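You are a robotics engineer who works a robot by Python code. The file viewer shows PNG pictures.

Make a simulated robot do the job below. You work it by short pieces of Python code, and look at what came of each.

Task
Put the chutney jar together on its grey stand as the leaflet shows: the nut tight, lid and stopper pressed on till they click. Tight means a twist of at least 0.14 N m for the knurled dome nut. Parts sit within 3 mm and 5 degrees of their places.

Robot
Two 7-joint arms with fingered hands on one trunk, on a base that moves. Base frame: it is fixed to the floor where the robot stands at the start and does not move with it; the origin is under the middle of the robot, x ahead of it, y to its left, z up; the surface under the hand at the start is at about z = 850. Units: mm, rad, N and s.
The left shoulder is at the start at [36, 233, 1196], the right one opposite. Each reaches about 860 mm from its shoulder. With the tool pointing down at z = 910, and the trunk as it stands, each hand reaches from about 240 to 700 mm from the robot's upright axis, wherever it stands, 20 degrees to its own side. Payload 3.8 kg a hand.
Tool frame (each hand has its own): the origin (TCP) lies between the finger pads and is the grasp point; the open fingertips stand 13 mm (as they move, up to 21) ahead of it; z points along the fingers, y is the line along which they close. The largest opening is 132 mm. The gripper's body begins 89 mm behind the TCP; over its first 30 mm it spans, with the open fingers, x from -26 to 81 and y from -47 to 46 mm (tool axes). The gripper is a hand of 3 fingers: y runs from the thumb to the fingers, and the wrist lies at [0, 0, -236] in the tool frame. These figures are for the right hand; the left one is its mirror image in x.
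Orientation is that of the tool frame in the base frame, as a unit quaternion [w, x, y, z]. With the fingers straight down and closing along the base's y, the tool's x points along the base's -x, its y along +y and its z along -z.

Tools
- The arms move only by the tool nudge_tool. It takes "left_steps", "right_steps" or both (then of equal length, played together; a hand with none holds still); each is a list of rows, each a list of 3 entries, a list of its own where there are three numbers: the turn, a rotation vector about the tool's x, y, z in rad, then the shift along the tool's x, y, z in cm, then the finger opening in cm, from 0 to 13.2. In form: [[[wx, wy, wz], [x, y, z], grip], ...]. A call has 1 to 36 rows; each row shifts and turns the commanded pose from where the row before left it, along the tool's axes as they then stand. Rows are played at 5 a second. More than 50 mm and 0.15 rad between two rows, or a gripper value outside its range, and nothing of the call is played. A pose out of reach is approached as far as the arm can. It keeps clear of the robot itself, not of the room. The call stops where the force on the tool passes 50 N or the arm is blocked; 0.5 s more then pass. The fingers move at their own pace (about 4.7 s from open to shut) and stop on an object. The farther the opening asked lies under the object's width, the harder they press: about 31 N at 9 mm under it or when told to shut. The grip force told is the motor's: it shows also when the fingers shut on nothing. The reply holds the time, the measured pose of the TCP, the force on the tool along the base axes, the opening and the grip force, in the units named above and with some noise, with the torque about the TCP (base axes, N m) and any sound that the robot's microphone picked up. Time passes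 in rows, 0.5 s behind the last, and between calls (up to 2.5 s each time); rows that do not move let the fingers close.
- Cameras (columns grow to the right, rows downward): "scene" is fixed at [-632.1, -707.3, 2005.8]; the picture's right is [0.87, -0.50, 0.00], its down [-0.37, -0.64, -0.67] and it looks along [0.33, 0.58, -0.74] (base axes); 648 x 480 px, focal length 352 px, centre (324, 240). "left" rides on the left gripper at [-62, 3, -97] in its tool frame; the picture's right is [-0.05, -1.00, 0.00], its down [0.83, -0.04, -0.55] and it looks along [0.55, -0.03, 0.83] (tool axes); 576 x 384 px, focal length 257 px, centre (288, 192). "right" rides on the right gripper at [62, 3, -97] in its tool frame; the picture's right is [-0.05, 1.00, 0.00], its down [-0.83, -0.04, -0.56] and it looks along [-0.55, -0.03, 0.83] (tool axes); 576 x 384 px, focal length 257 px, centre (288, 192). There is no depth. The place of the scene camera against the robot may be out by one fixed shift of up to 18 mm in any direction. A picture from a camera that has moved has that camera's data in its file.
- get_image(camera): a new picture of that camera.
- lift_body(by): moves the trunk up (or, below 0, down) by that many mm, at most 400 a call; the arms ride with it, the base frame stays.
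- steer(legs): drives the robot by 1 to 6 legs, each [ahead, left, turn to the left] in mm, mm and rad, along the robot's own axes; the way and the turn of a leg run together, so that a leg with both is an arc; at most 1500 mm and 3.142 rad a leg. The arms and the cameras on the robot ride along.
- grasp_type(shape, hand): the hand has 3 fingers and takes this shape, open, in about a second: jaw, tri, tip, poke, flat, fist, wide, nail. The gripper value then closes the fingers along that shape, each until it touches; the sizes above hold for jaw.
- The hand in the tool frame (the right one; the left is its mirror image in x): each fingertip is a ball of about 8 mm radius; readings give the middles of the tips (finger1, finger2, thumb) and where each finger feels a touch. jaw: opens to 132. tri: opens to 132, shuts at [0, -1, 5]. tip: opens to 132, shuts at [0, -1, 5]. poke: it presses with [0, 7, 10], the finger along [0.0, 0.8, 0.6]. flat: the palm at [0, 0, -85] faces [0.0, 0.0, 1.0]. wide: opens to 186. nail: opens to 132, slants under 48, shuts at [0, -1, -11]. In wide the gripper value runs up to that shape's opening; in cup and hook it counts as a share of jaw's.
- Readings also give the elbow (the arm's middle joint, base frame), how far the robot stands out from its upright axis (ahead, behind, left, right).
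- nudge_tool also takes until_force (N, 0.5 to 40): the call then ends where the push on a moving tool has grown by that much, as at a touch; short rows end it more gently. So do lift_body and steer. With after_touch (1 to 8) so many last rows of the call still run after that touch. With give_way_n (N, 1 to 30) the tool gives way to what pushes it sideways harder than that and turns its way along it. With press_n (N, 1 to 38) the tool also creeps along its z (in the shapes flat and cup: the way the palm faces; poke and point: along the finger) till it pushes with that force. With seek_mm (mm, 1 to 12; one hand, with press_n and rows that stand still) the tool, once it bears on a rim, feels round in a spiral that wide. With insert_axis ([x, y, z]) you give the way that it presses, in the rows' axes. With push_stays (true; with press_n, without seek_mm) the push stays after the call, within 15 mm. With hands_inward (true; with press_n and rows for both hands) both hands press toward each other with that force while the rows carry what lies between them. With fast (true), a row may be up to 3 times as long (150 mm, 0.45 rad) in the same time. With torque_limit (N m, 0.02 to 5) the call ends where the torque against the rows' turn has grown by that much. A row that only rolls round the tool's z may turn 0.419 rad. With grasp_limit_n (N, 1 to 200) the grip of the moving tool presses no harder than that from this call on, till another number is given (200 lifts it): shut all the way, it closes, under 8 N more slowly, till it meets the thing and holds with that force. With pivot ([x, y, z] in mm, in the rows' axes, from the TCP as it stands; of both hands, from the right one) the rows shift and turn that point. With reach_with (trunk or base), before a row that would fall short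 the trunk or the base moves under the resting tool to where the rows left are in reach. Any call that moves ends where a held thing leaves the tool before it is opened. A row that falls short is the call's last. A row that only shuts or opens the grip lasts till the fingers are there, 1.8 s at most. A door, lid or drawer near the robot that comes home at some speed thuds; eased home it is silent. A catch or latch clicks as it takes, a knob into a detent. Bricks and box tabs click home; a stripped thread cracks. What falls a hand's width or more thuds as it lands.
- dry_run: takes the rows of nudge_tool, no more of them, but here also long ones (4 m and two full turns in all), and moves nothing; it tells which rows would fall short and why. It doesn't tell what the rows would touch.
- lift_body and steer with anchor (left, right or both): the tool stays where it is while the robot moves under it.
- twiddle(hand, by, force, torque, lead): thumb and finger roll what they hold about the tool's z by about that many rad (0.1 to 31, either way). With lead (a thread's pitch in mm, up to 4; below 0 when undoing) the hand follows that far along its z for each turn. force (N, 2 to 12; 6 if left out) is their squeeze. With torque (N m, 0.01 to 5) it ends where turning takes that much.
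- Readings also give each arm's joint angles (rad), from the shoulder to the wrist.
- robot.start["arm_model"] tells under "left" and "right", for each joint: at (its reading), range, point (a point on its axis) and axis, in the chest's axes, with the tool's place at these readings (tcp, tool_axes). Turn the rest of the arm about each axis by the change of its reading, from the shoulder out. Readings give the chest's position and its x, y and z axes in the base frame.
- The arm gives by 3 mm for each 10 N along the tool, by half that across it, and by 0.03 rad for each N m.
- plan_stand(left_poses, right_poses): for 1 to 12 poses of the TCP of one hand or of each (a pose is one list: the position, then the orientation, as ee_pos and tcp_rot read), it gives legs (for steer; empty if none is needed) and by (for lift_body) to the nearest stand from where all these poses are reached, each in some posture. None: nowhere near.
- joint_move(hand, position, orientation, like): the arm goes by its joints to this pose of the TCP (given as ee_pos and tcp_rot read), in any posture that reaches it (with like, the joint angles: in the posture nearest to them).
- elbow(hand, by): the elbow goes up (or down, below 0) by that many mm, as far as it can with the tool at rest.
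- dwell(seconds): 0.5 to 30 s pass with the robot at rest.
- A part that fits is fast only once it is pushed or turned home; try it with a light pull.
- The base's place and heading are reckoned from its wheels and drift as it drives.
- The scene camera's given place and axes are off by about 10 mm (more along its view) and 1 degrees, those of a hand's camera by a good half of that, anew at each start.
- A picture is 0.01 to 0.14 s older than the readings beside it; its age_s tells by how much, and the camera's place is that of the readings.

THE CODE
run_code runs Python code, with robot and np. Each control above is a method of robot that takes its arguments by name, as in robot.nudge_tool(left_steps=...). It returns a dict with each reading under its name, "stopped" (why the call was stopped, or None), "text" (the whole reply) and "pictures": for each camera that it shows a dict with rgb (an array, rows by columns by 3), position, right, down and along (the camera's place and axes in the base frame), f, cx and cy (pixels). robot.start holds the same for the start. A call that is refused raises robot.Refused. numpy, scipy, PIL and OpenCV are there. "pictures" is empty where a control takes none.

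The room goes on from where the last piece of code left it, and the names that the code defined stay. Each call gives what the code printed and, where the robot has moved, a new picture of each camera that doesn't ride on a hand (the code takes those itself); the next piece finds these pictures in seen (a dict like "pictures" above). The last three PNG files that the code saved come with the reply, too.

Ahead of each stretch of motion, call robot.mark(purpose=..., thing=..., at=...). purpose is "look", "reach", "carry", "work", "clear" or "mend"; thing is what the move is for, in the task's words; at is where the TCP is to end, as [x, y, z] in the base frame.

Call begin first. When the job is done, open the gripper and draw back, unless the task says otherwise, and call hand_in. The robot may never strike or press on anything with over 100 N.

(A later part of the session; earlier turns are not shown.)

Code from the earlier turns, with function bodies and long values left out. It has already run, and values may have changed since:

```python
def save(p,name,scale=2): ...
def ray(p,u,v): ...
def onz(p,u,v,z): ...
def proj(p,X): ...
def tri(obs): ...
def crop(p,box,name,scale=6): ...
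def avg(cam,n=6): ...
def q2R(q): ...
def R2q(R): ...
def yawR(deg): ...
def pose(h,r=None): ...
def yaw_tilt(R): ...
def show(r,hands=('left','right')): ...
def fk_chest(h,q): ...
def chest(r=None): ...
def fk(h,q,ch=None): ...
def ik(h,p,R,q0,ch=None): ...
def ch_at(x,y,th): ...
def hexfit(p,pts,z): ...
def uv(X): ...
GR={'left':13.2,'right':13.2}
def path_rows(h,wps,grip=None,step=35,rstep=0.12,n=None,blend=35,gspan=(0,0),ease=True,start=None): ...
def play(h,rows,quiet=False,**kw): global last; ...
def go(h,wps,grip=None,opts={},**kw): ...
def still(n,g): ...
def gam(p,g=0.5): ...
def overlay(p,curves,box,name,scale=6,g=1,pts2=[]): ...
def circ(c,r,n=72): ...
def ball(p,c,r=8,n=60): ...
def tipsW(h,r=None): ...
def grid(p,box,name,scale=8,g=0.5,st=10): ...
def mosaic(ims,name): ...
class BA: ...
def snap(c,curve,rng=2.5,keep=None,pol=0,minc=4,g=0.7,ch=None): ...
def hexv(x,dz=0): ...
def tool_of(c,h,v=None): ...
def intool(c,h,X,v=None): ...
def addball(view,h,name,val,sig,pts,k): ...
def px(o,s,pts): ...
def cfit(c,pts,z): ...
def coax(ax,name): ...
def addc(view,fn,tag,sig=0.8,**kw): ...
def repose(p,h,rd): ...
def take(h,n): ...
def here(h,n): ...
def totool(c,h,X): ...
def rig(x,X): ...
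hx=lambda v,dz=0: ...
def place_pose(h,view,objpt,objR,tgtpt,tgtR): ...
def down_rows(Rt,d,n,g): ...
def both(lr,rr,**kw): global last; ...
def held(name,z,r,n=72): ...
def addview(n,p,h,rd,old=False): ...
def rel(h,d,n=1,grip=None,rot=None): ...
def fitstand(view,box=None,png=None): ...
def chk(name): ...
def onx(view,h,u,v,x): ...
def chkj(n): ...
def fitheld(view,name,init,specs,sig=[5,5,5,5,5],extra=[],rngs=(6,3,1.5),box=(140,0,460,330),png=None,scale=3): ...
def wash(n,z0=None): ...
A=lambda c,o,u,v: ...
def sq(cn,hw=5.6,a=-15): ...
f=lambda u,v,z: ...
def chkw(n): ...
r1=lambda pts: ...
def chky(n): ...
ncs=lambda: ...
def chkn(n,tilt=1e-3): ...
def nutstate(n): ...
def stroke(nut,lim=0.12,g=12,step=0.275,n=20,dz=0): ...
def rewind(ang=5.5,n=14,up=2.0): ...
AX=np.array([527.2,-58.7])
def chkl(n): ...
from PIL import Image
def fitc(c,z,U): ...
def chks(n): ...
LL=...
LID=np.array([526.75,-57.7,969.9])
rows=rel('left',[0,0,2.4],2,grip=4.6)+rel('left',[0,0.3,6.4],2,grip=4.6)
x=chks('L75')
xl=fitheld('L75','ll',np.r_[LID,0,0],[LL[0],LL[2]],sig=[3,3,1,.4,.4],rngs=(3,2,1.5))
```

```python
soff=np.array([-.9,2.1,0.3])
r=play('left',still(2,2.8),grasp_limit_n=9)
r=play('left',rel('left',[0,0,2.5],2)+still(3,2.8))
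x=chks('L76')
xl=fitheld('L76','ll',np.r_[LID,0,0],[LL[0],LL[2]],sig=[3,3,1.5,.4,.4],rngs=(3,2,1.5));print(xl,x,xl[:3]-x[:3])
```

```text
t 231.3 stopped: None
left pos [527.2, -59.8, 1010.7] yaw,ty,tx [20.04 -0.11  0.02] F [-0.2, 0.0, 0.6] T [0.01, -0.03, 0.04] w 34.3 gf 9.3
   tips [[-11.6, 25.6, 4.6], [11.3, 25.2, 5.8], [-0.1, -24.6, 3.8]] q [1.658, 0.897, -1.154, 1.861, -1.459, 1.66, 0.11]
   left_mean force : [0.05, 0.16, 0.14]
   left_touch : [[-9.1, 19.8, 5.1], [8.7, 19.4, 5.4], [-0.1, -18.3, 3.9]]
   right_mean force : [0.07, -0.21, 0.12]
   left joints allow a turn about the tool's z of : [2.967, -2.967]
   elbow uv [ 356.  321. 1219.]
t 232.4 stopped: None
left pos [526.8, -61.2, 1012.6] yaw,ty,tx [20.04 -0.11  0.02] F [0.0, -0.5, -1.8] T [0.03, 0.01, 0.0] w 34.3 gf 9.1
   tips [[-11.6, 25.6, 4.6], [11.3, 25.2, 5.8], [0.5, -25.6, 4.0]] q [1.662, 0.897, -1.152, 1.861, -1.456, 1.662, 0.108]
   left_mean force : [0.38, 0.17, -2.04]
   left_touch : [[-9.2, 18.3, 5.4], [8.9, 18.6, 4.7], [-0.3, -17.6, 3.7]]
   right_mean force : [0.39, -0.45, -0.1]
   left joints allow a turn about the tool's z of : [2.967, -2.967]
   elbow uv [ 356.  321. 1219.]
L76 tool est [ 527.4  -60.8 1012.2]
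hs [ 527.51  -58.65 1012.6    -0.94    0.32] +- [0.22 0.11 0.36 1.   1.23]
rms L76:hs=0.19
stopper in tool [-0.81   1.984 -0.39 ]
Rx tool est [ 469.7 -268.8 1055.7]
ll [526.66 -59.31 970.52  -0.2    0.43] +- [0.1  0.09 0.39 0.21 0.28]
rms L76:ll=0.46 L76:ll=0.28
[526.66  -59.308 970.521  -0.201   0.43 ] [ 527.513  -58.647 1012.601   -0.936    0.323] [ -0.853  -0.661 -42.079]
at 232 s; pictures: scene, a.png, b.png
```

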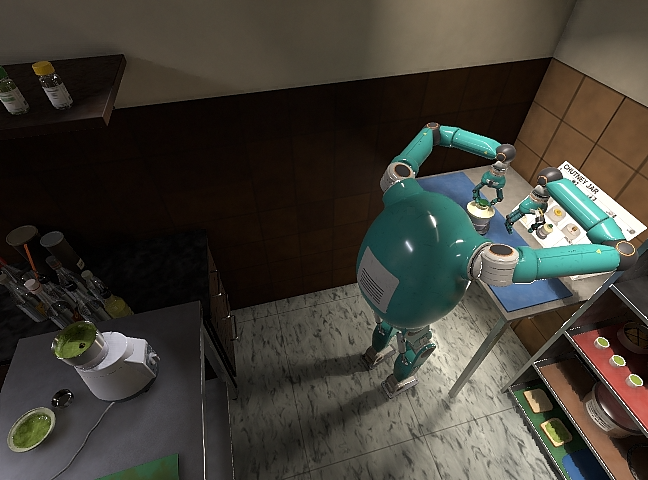

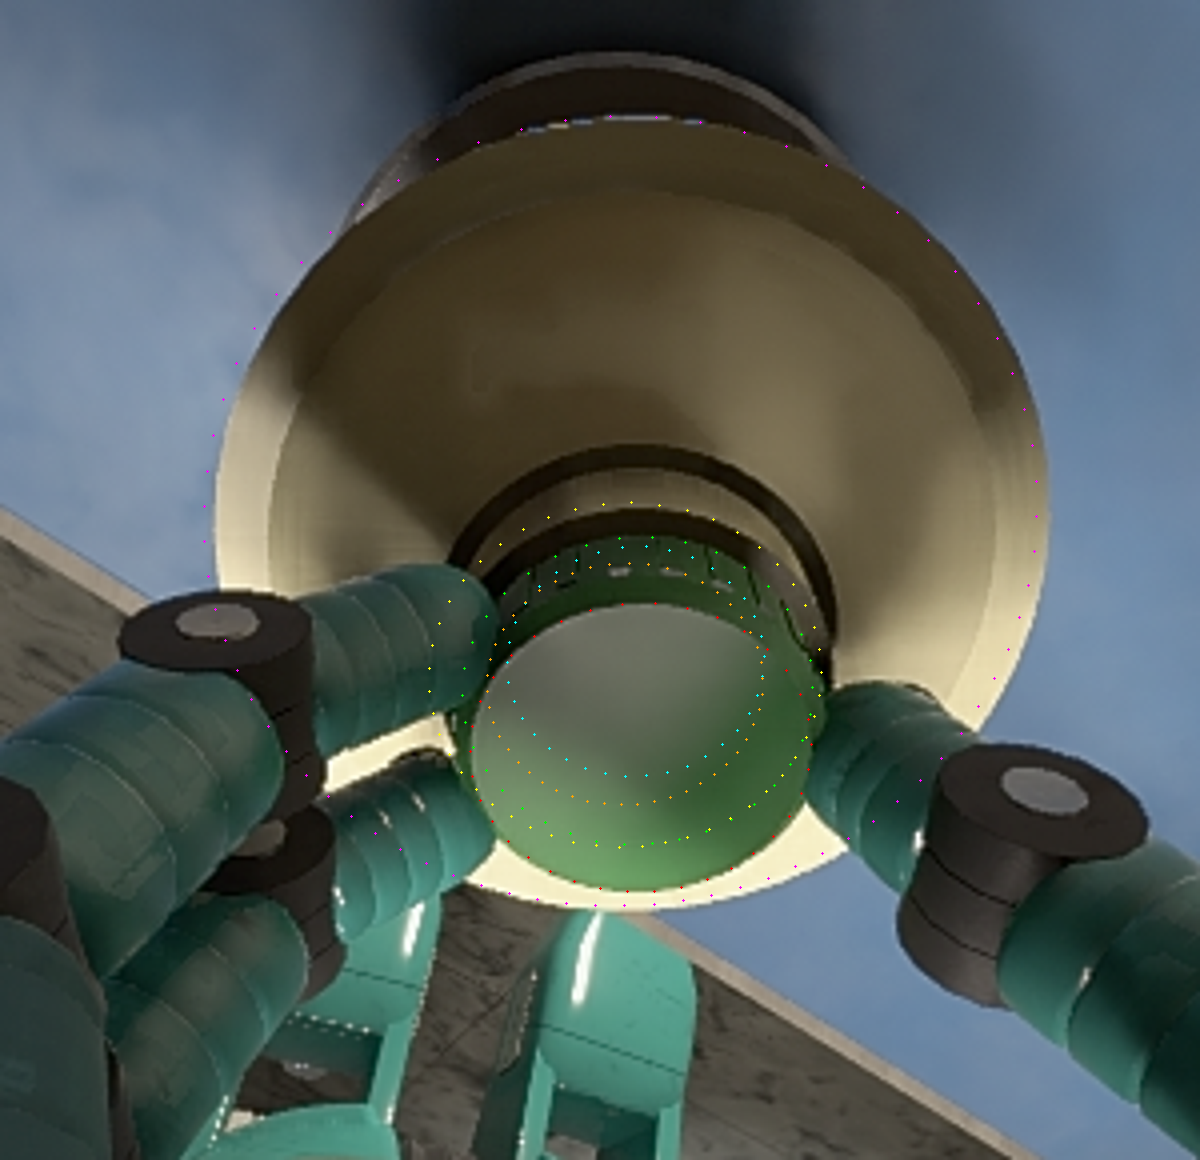

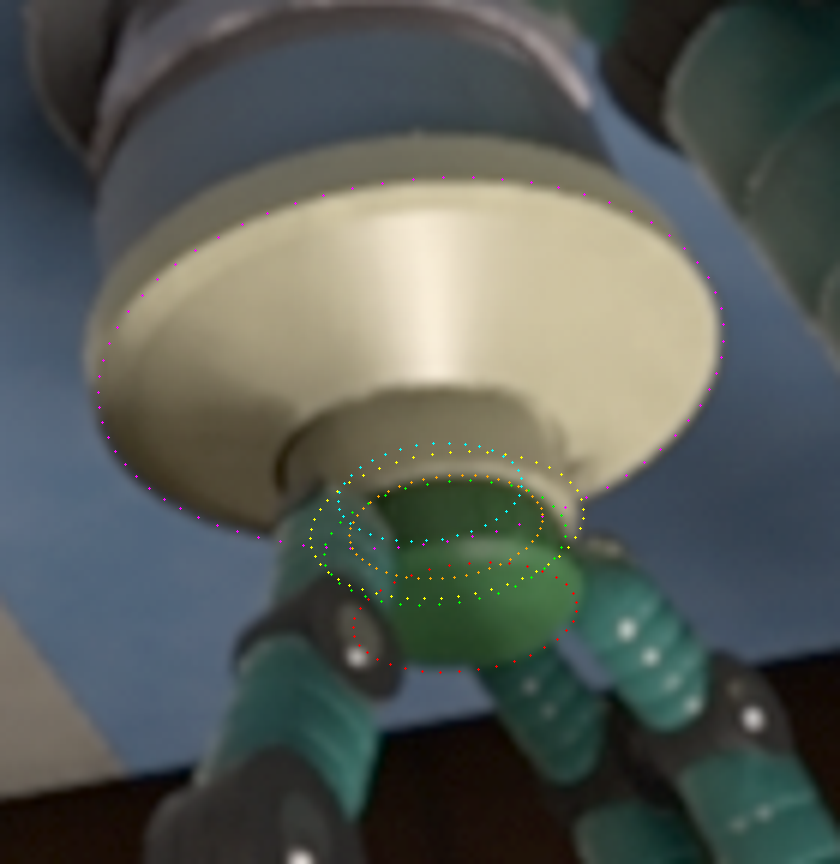

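```python
r=play('left',rel('left',[0,0,-2.8],2))
robot.mark(purpose='clear',thing='stopper',at=[595,100,1055])
r=play('left',still(1,5.6))
o,Rn=pose('left')
rows=path_rows('left',[(o+[0,0,48],None),((595,100,1055),yawR(55))],n=13,blend=20)
d=robot.dry_run(left_steps=rows);print(d['text'])
r=play('left',rows)
c=take('left','L77');cr=take('right','R77')
cs=[circ(np.r_[AX,969.6],57.23),circ(np.r_[AX,1011.2],18,36),circ(np.r_[AX,920.3],53.5),circ(np.r_[AX,882.7],65.3)]
overlay(c,cs,(200,120,420,384),'a.png',4,.7);overlay(cr,cs,(270,180,460,384),'b.png',5,.7)
```

```text
t 233.1 stopped: None
left pos [528.3, -60.9, 1010.5] yaw,ty,tx [20.04 -0.11  0.02] F [-0.5, -0.1, -0.3] T [0.02, 0.02, -0.03] w 34.3 gf 9.5
   tips [[-11.6, 25.6, 4.6], [11.3, 25.2, 5.8], [0.1, -24.0, 3.8]] q [1.658, 0.897, -1.152, 1.861, -1.459, 1.66, 0.108]
   left_touch : [[-8.5, 18.5, 4.9], [8.7, 18.8, 5.0], [-0.6, -17.6, 3.7]]
   left joints allow a turn about the tool's z of : [2.967, -2.967]
   elbow uv [ 356.  321. 1219.]
t 234.4 stopped: None
left pos [528.3, -61.0, 1010.3] yaw,ty,tx [20.04 -0.02 -0.11] F [-0.9, -0.7, -0.3] T [0.05, -0.01, 0.0] w 55.4 gf 0.0
   tips [[-11.5, 36.2, 4.8], [12.7, 35.8, 5.8], [0.0, -37.0, 4.5]] q [1.658, 0.897, -1.154, 1.859, -1.459, 1.66, 0.108]
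   left_mean force : [-0.1, -0.24, -0.19]
   right_mean force : [0.03, 0.09, -0.23]
   left joints allow a turn about the tool's z of : [2.967, -2.967]
   elbow uv [ 357.  322. 1216.]
every row is in reach
left fingertips at the last pose, as now bent (base frame): [[571.0, 131.0, 1051.0], [558.0, 111.0, 1051.0], [624.0, 79.0, 1052.0]]
t 237.4 stopped: None
left pos [591.9, 99.8, 1054.7] yaw,ty,tx [55.28 -0.3   0.16] F [0.4, 0.7, -0.9] T [0.0, -0.03, 0.02] w 55.7 gf 0.1
   tips [[-11.5, 36.2, 4.8], [12.7, 35.8, 5.8], [0.0, -37.0, 4.5]] q [1.625, 1.194, -1.105, 1.639, -1.415, 1.735, 0.222]
   left joints allow a turn about the tool's z of : [3.142, -2.793]
   elbow uv [ 282.  382. 1240.]
L77 tool est [ 592.4  100.1 1055.3]
R77 tool est [ 469.6 -268.7 1055.4]
at 237 s; pictures: scene, a.png, b.png
```

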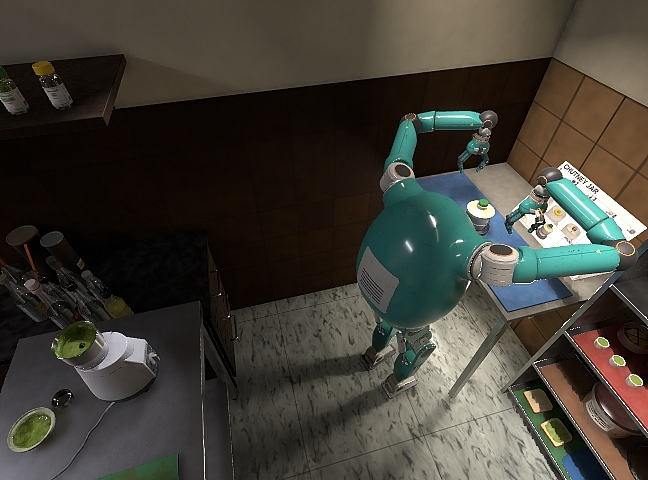

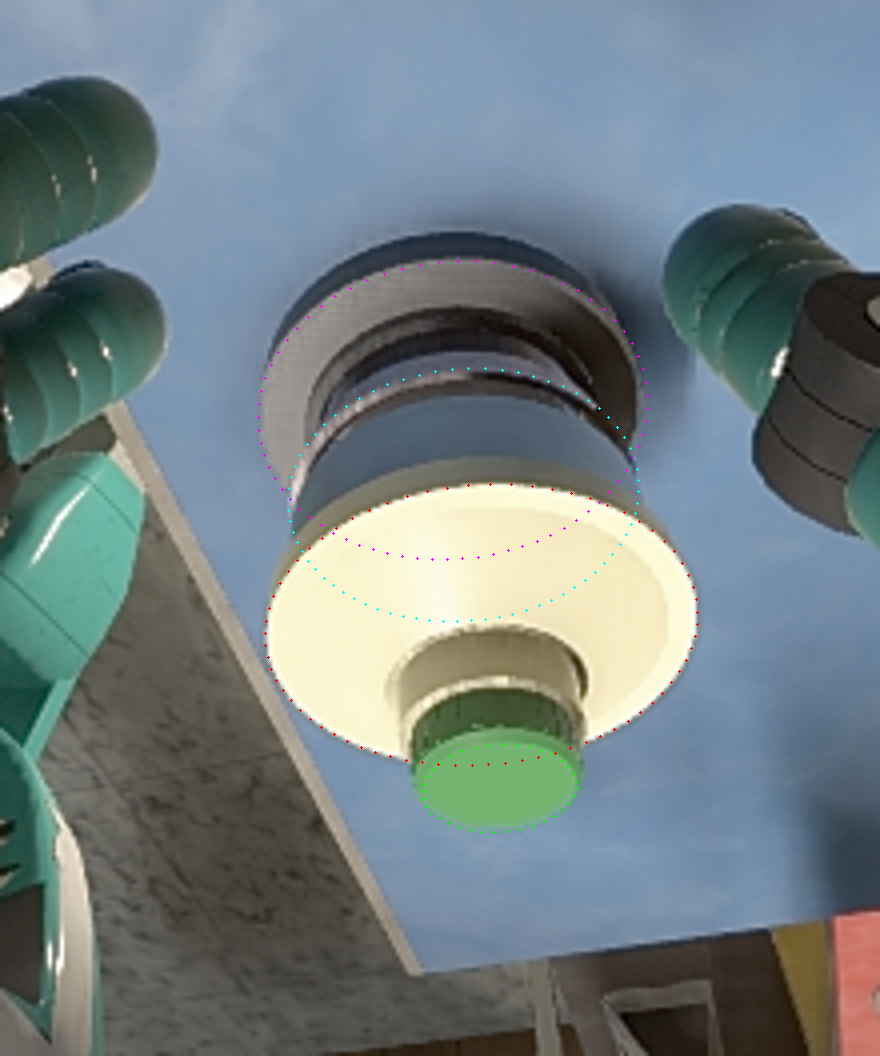

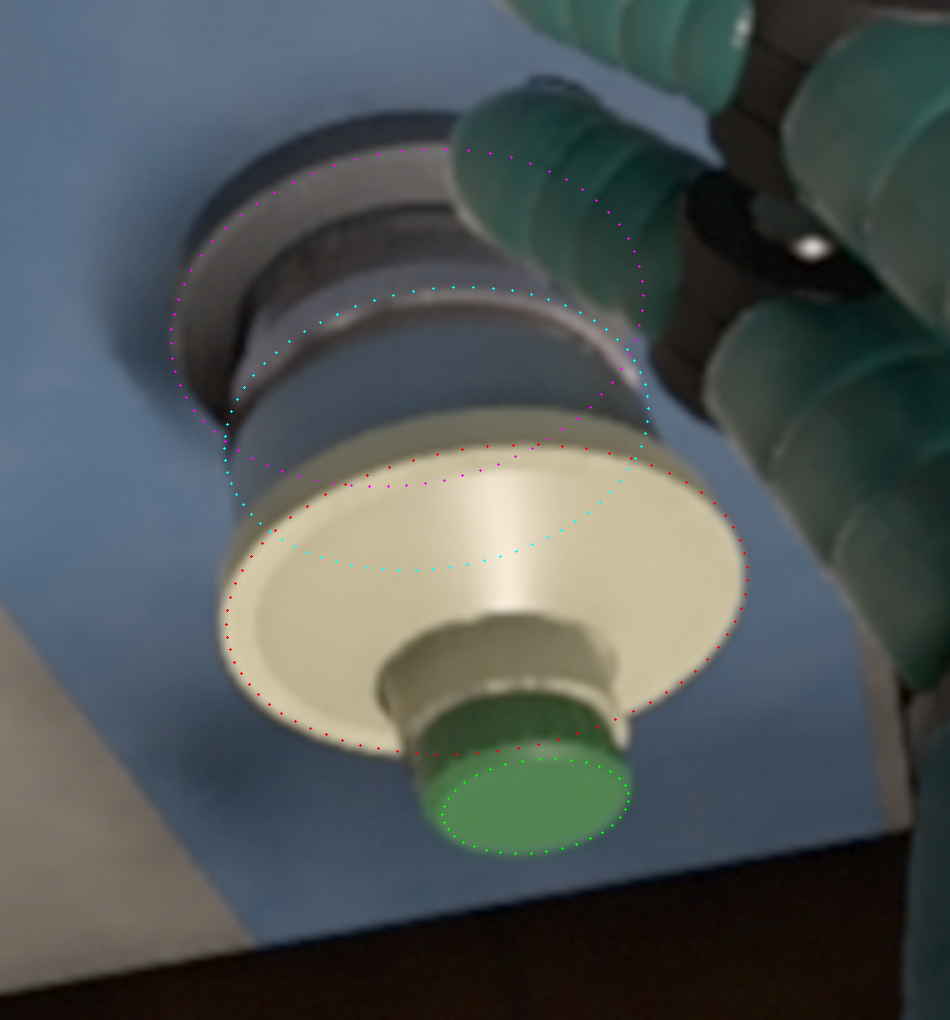

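```python
overlay(c,[],(0,0,576,384),'a.png',2,.7)
sc=avg('scene',6)
s0=robot.start['pictures']['scene']
box=(400,130,648,340)
ims=[Image.fromarray(gam(p,.7)['rgb']).crop(box).resize((744,630),Image.BICUBIC) for p in (s0,sc)]
M=Image.new('RGB',(1488,630));M.paste(ims[0],(0,0));M.paste(ims[1],(744,0));M.save('b.png')
```

```text
at 237 s; pictures: a.png, b.png
```

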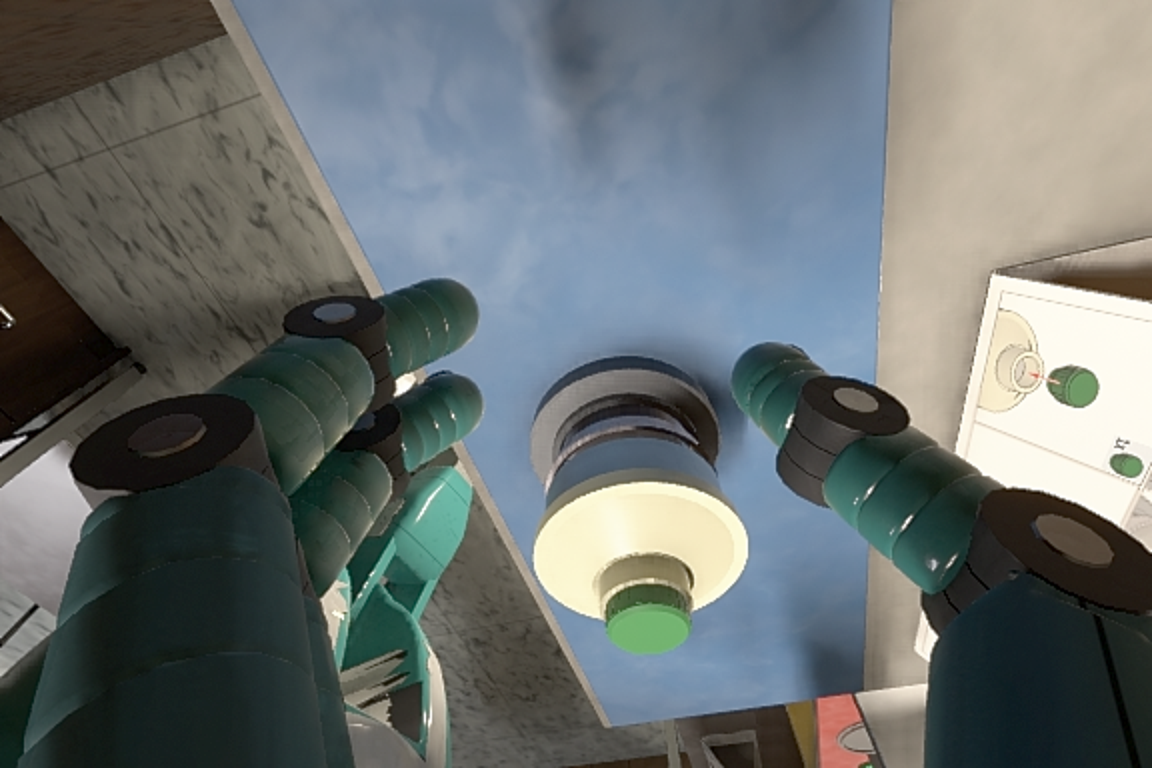

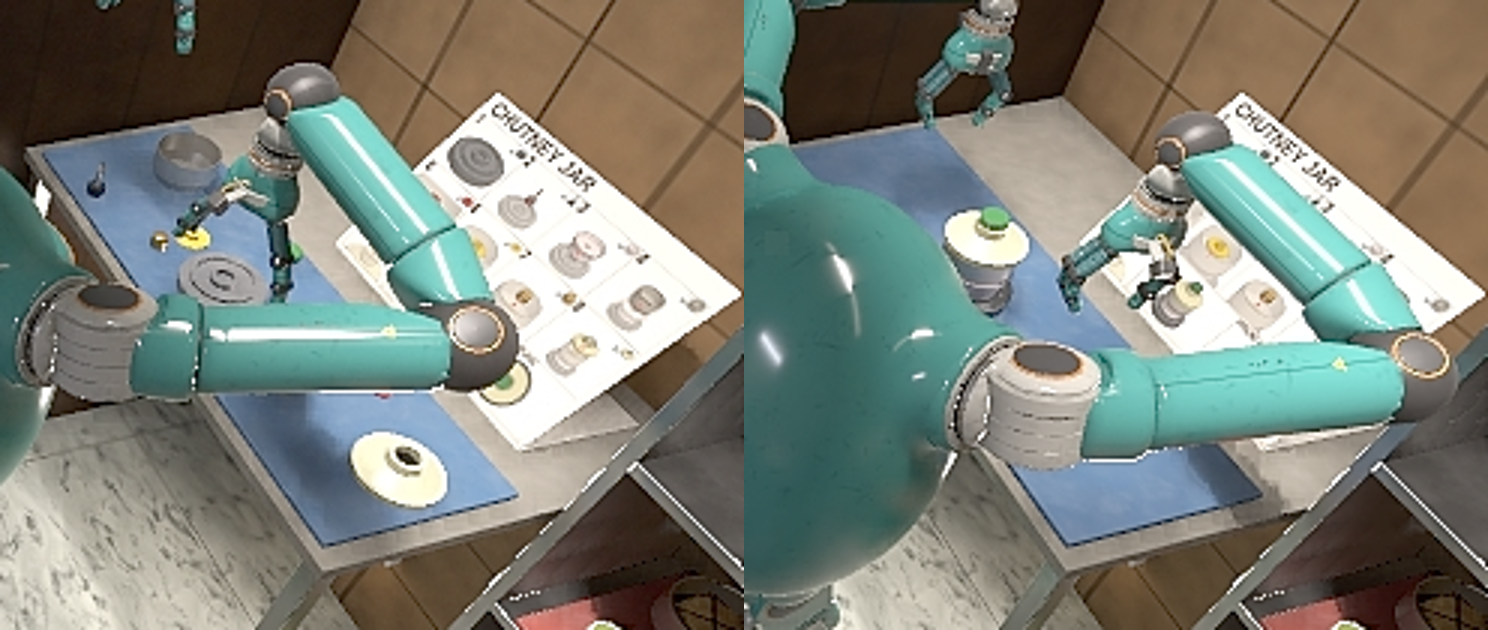

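Request:
hand_in()

```text
Handed in.
```

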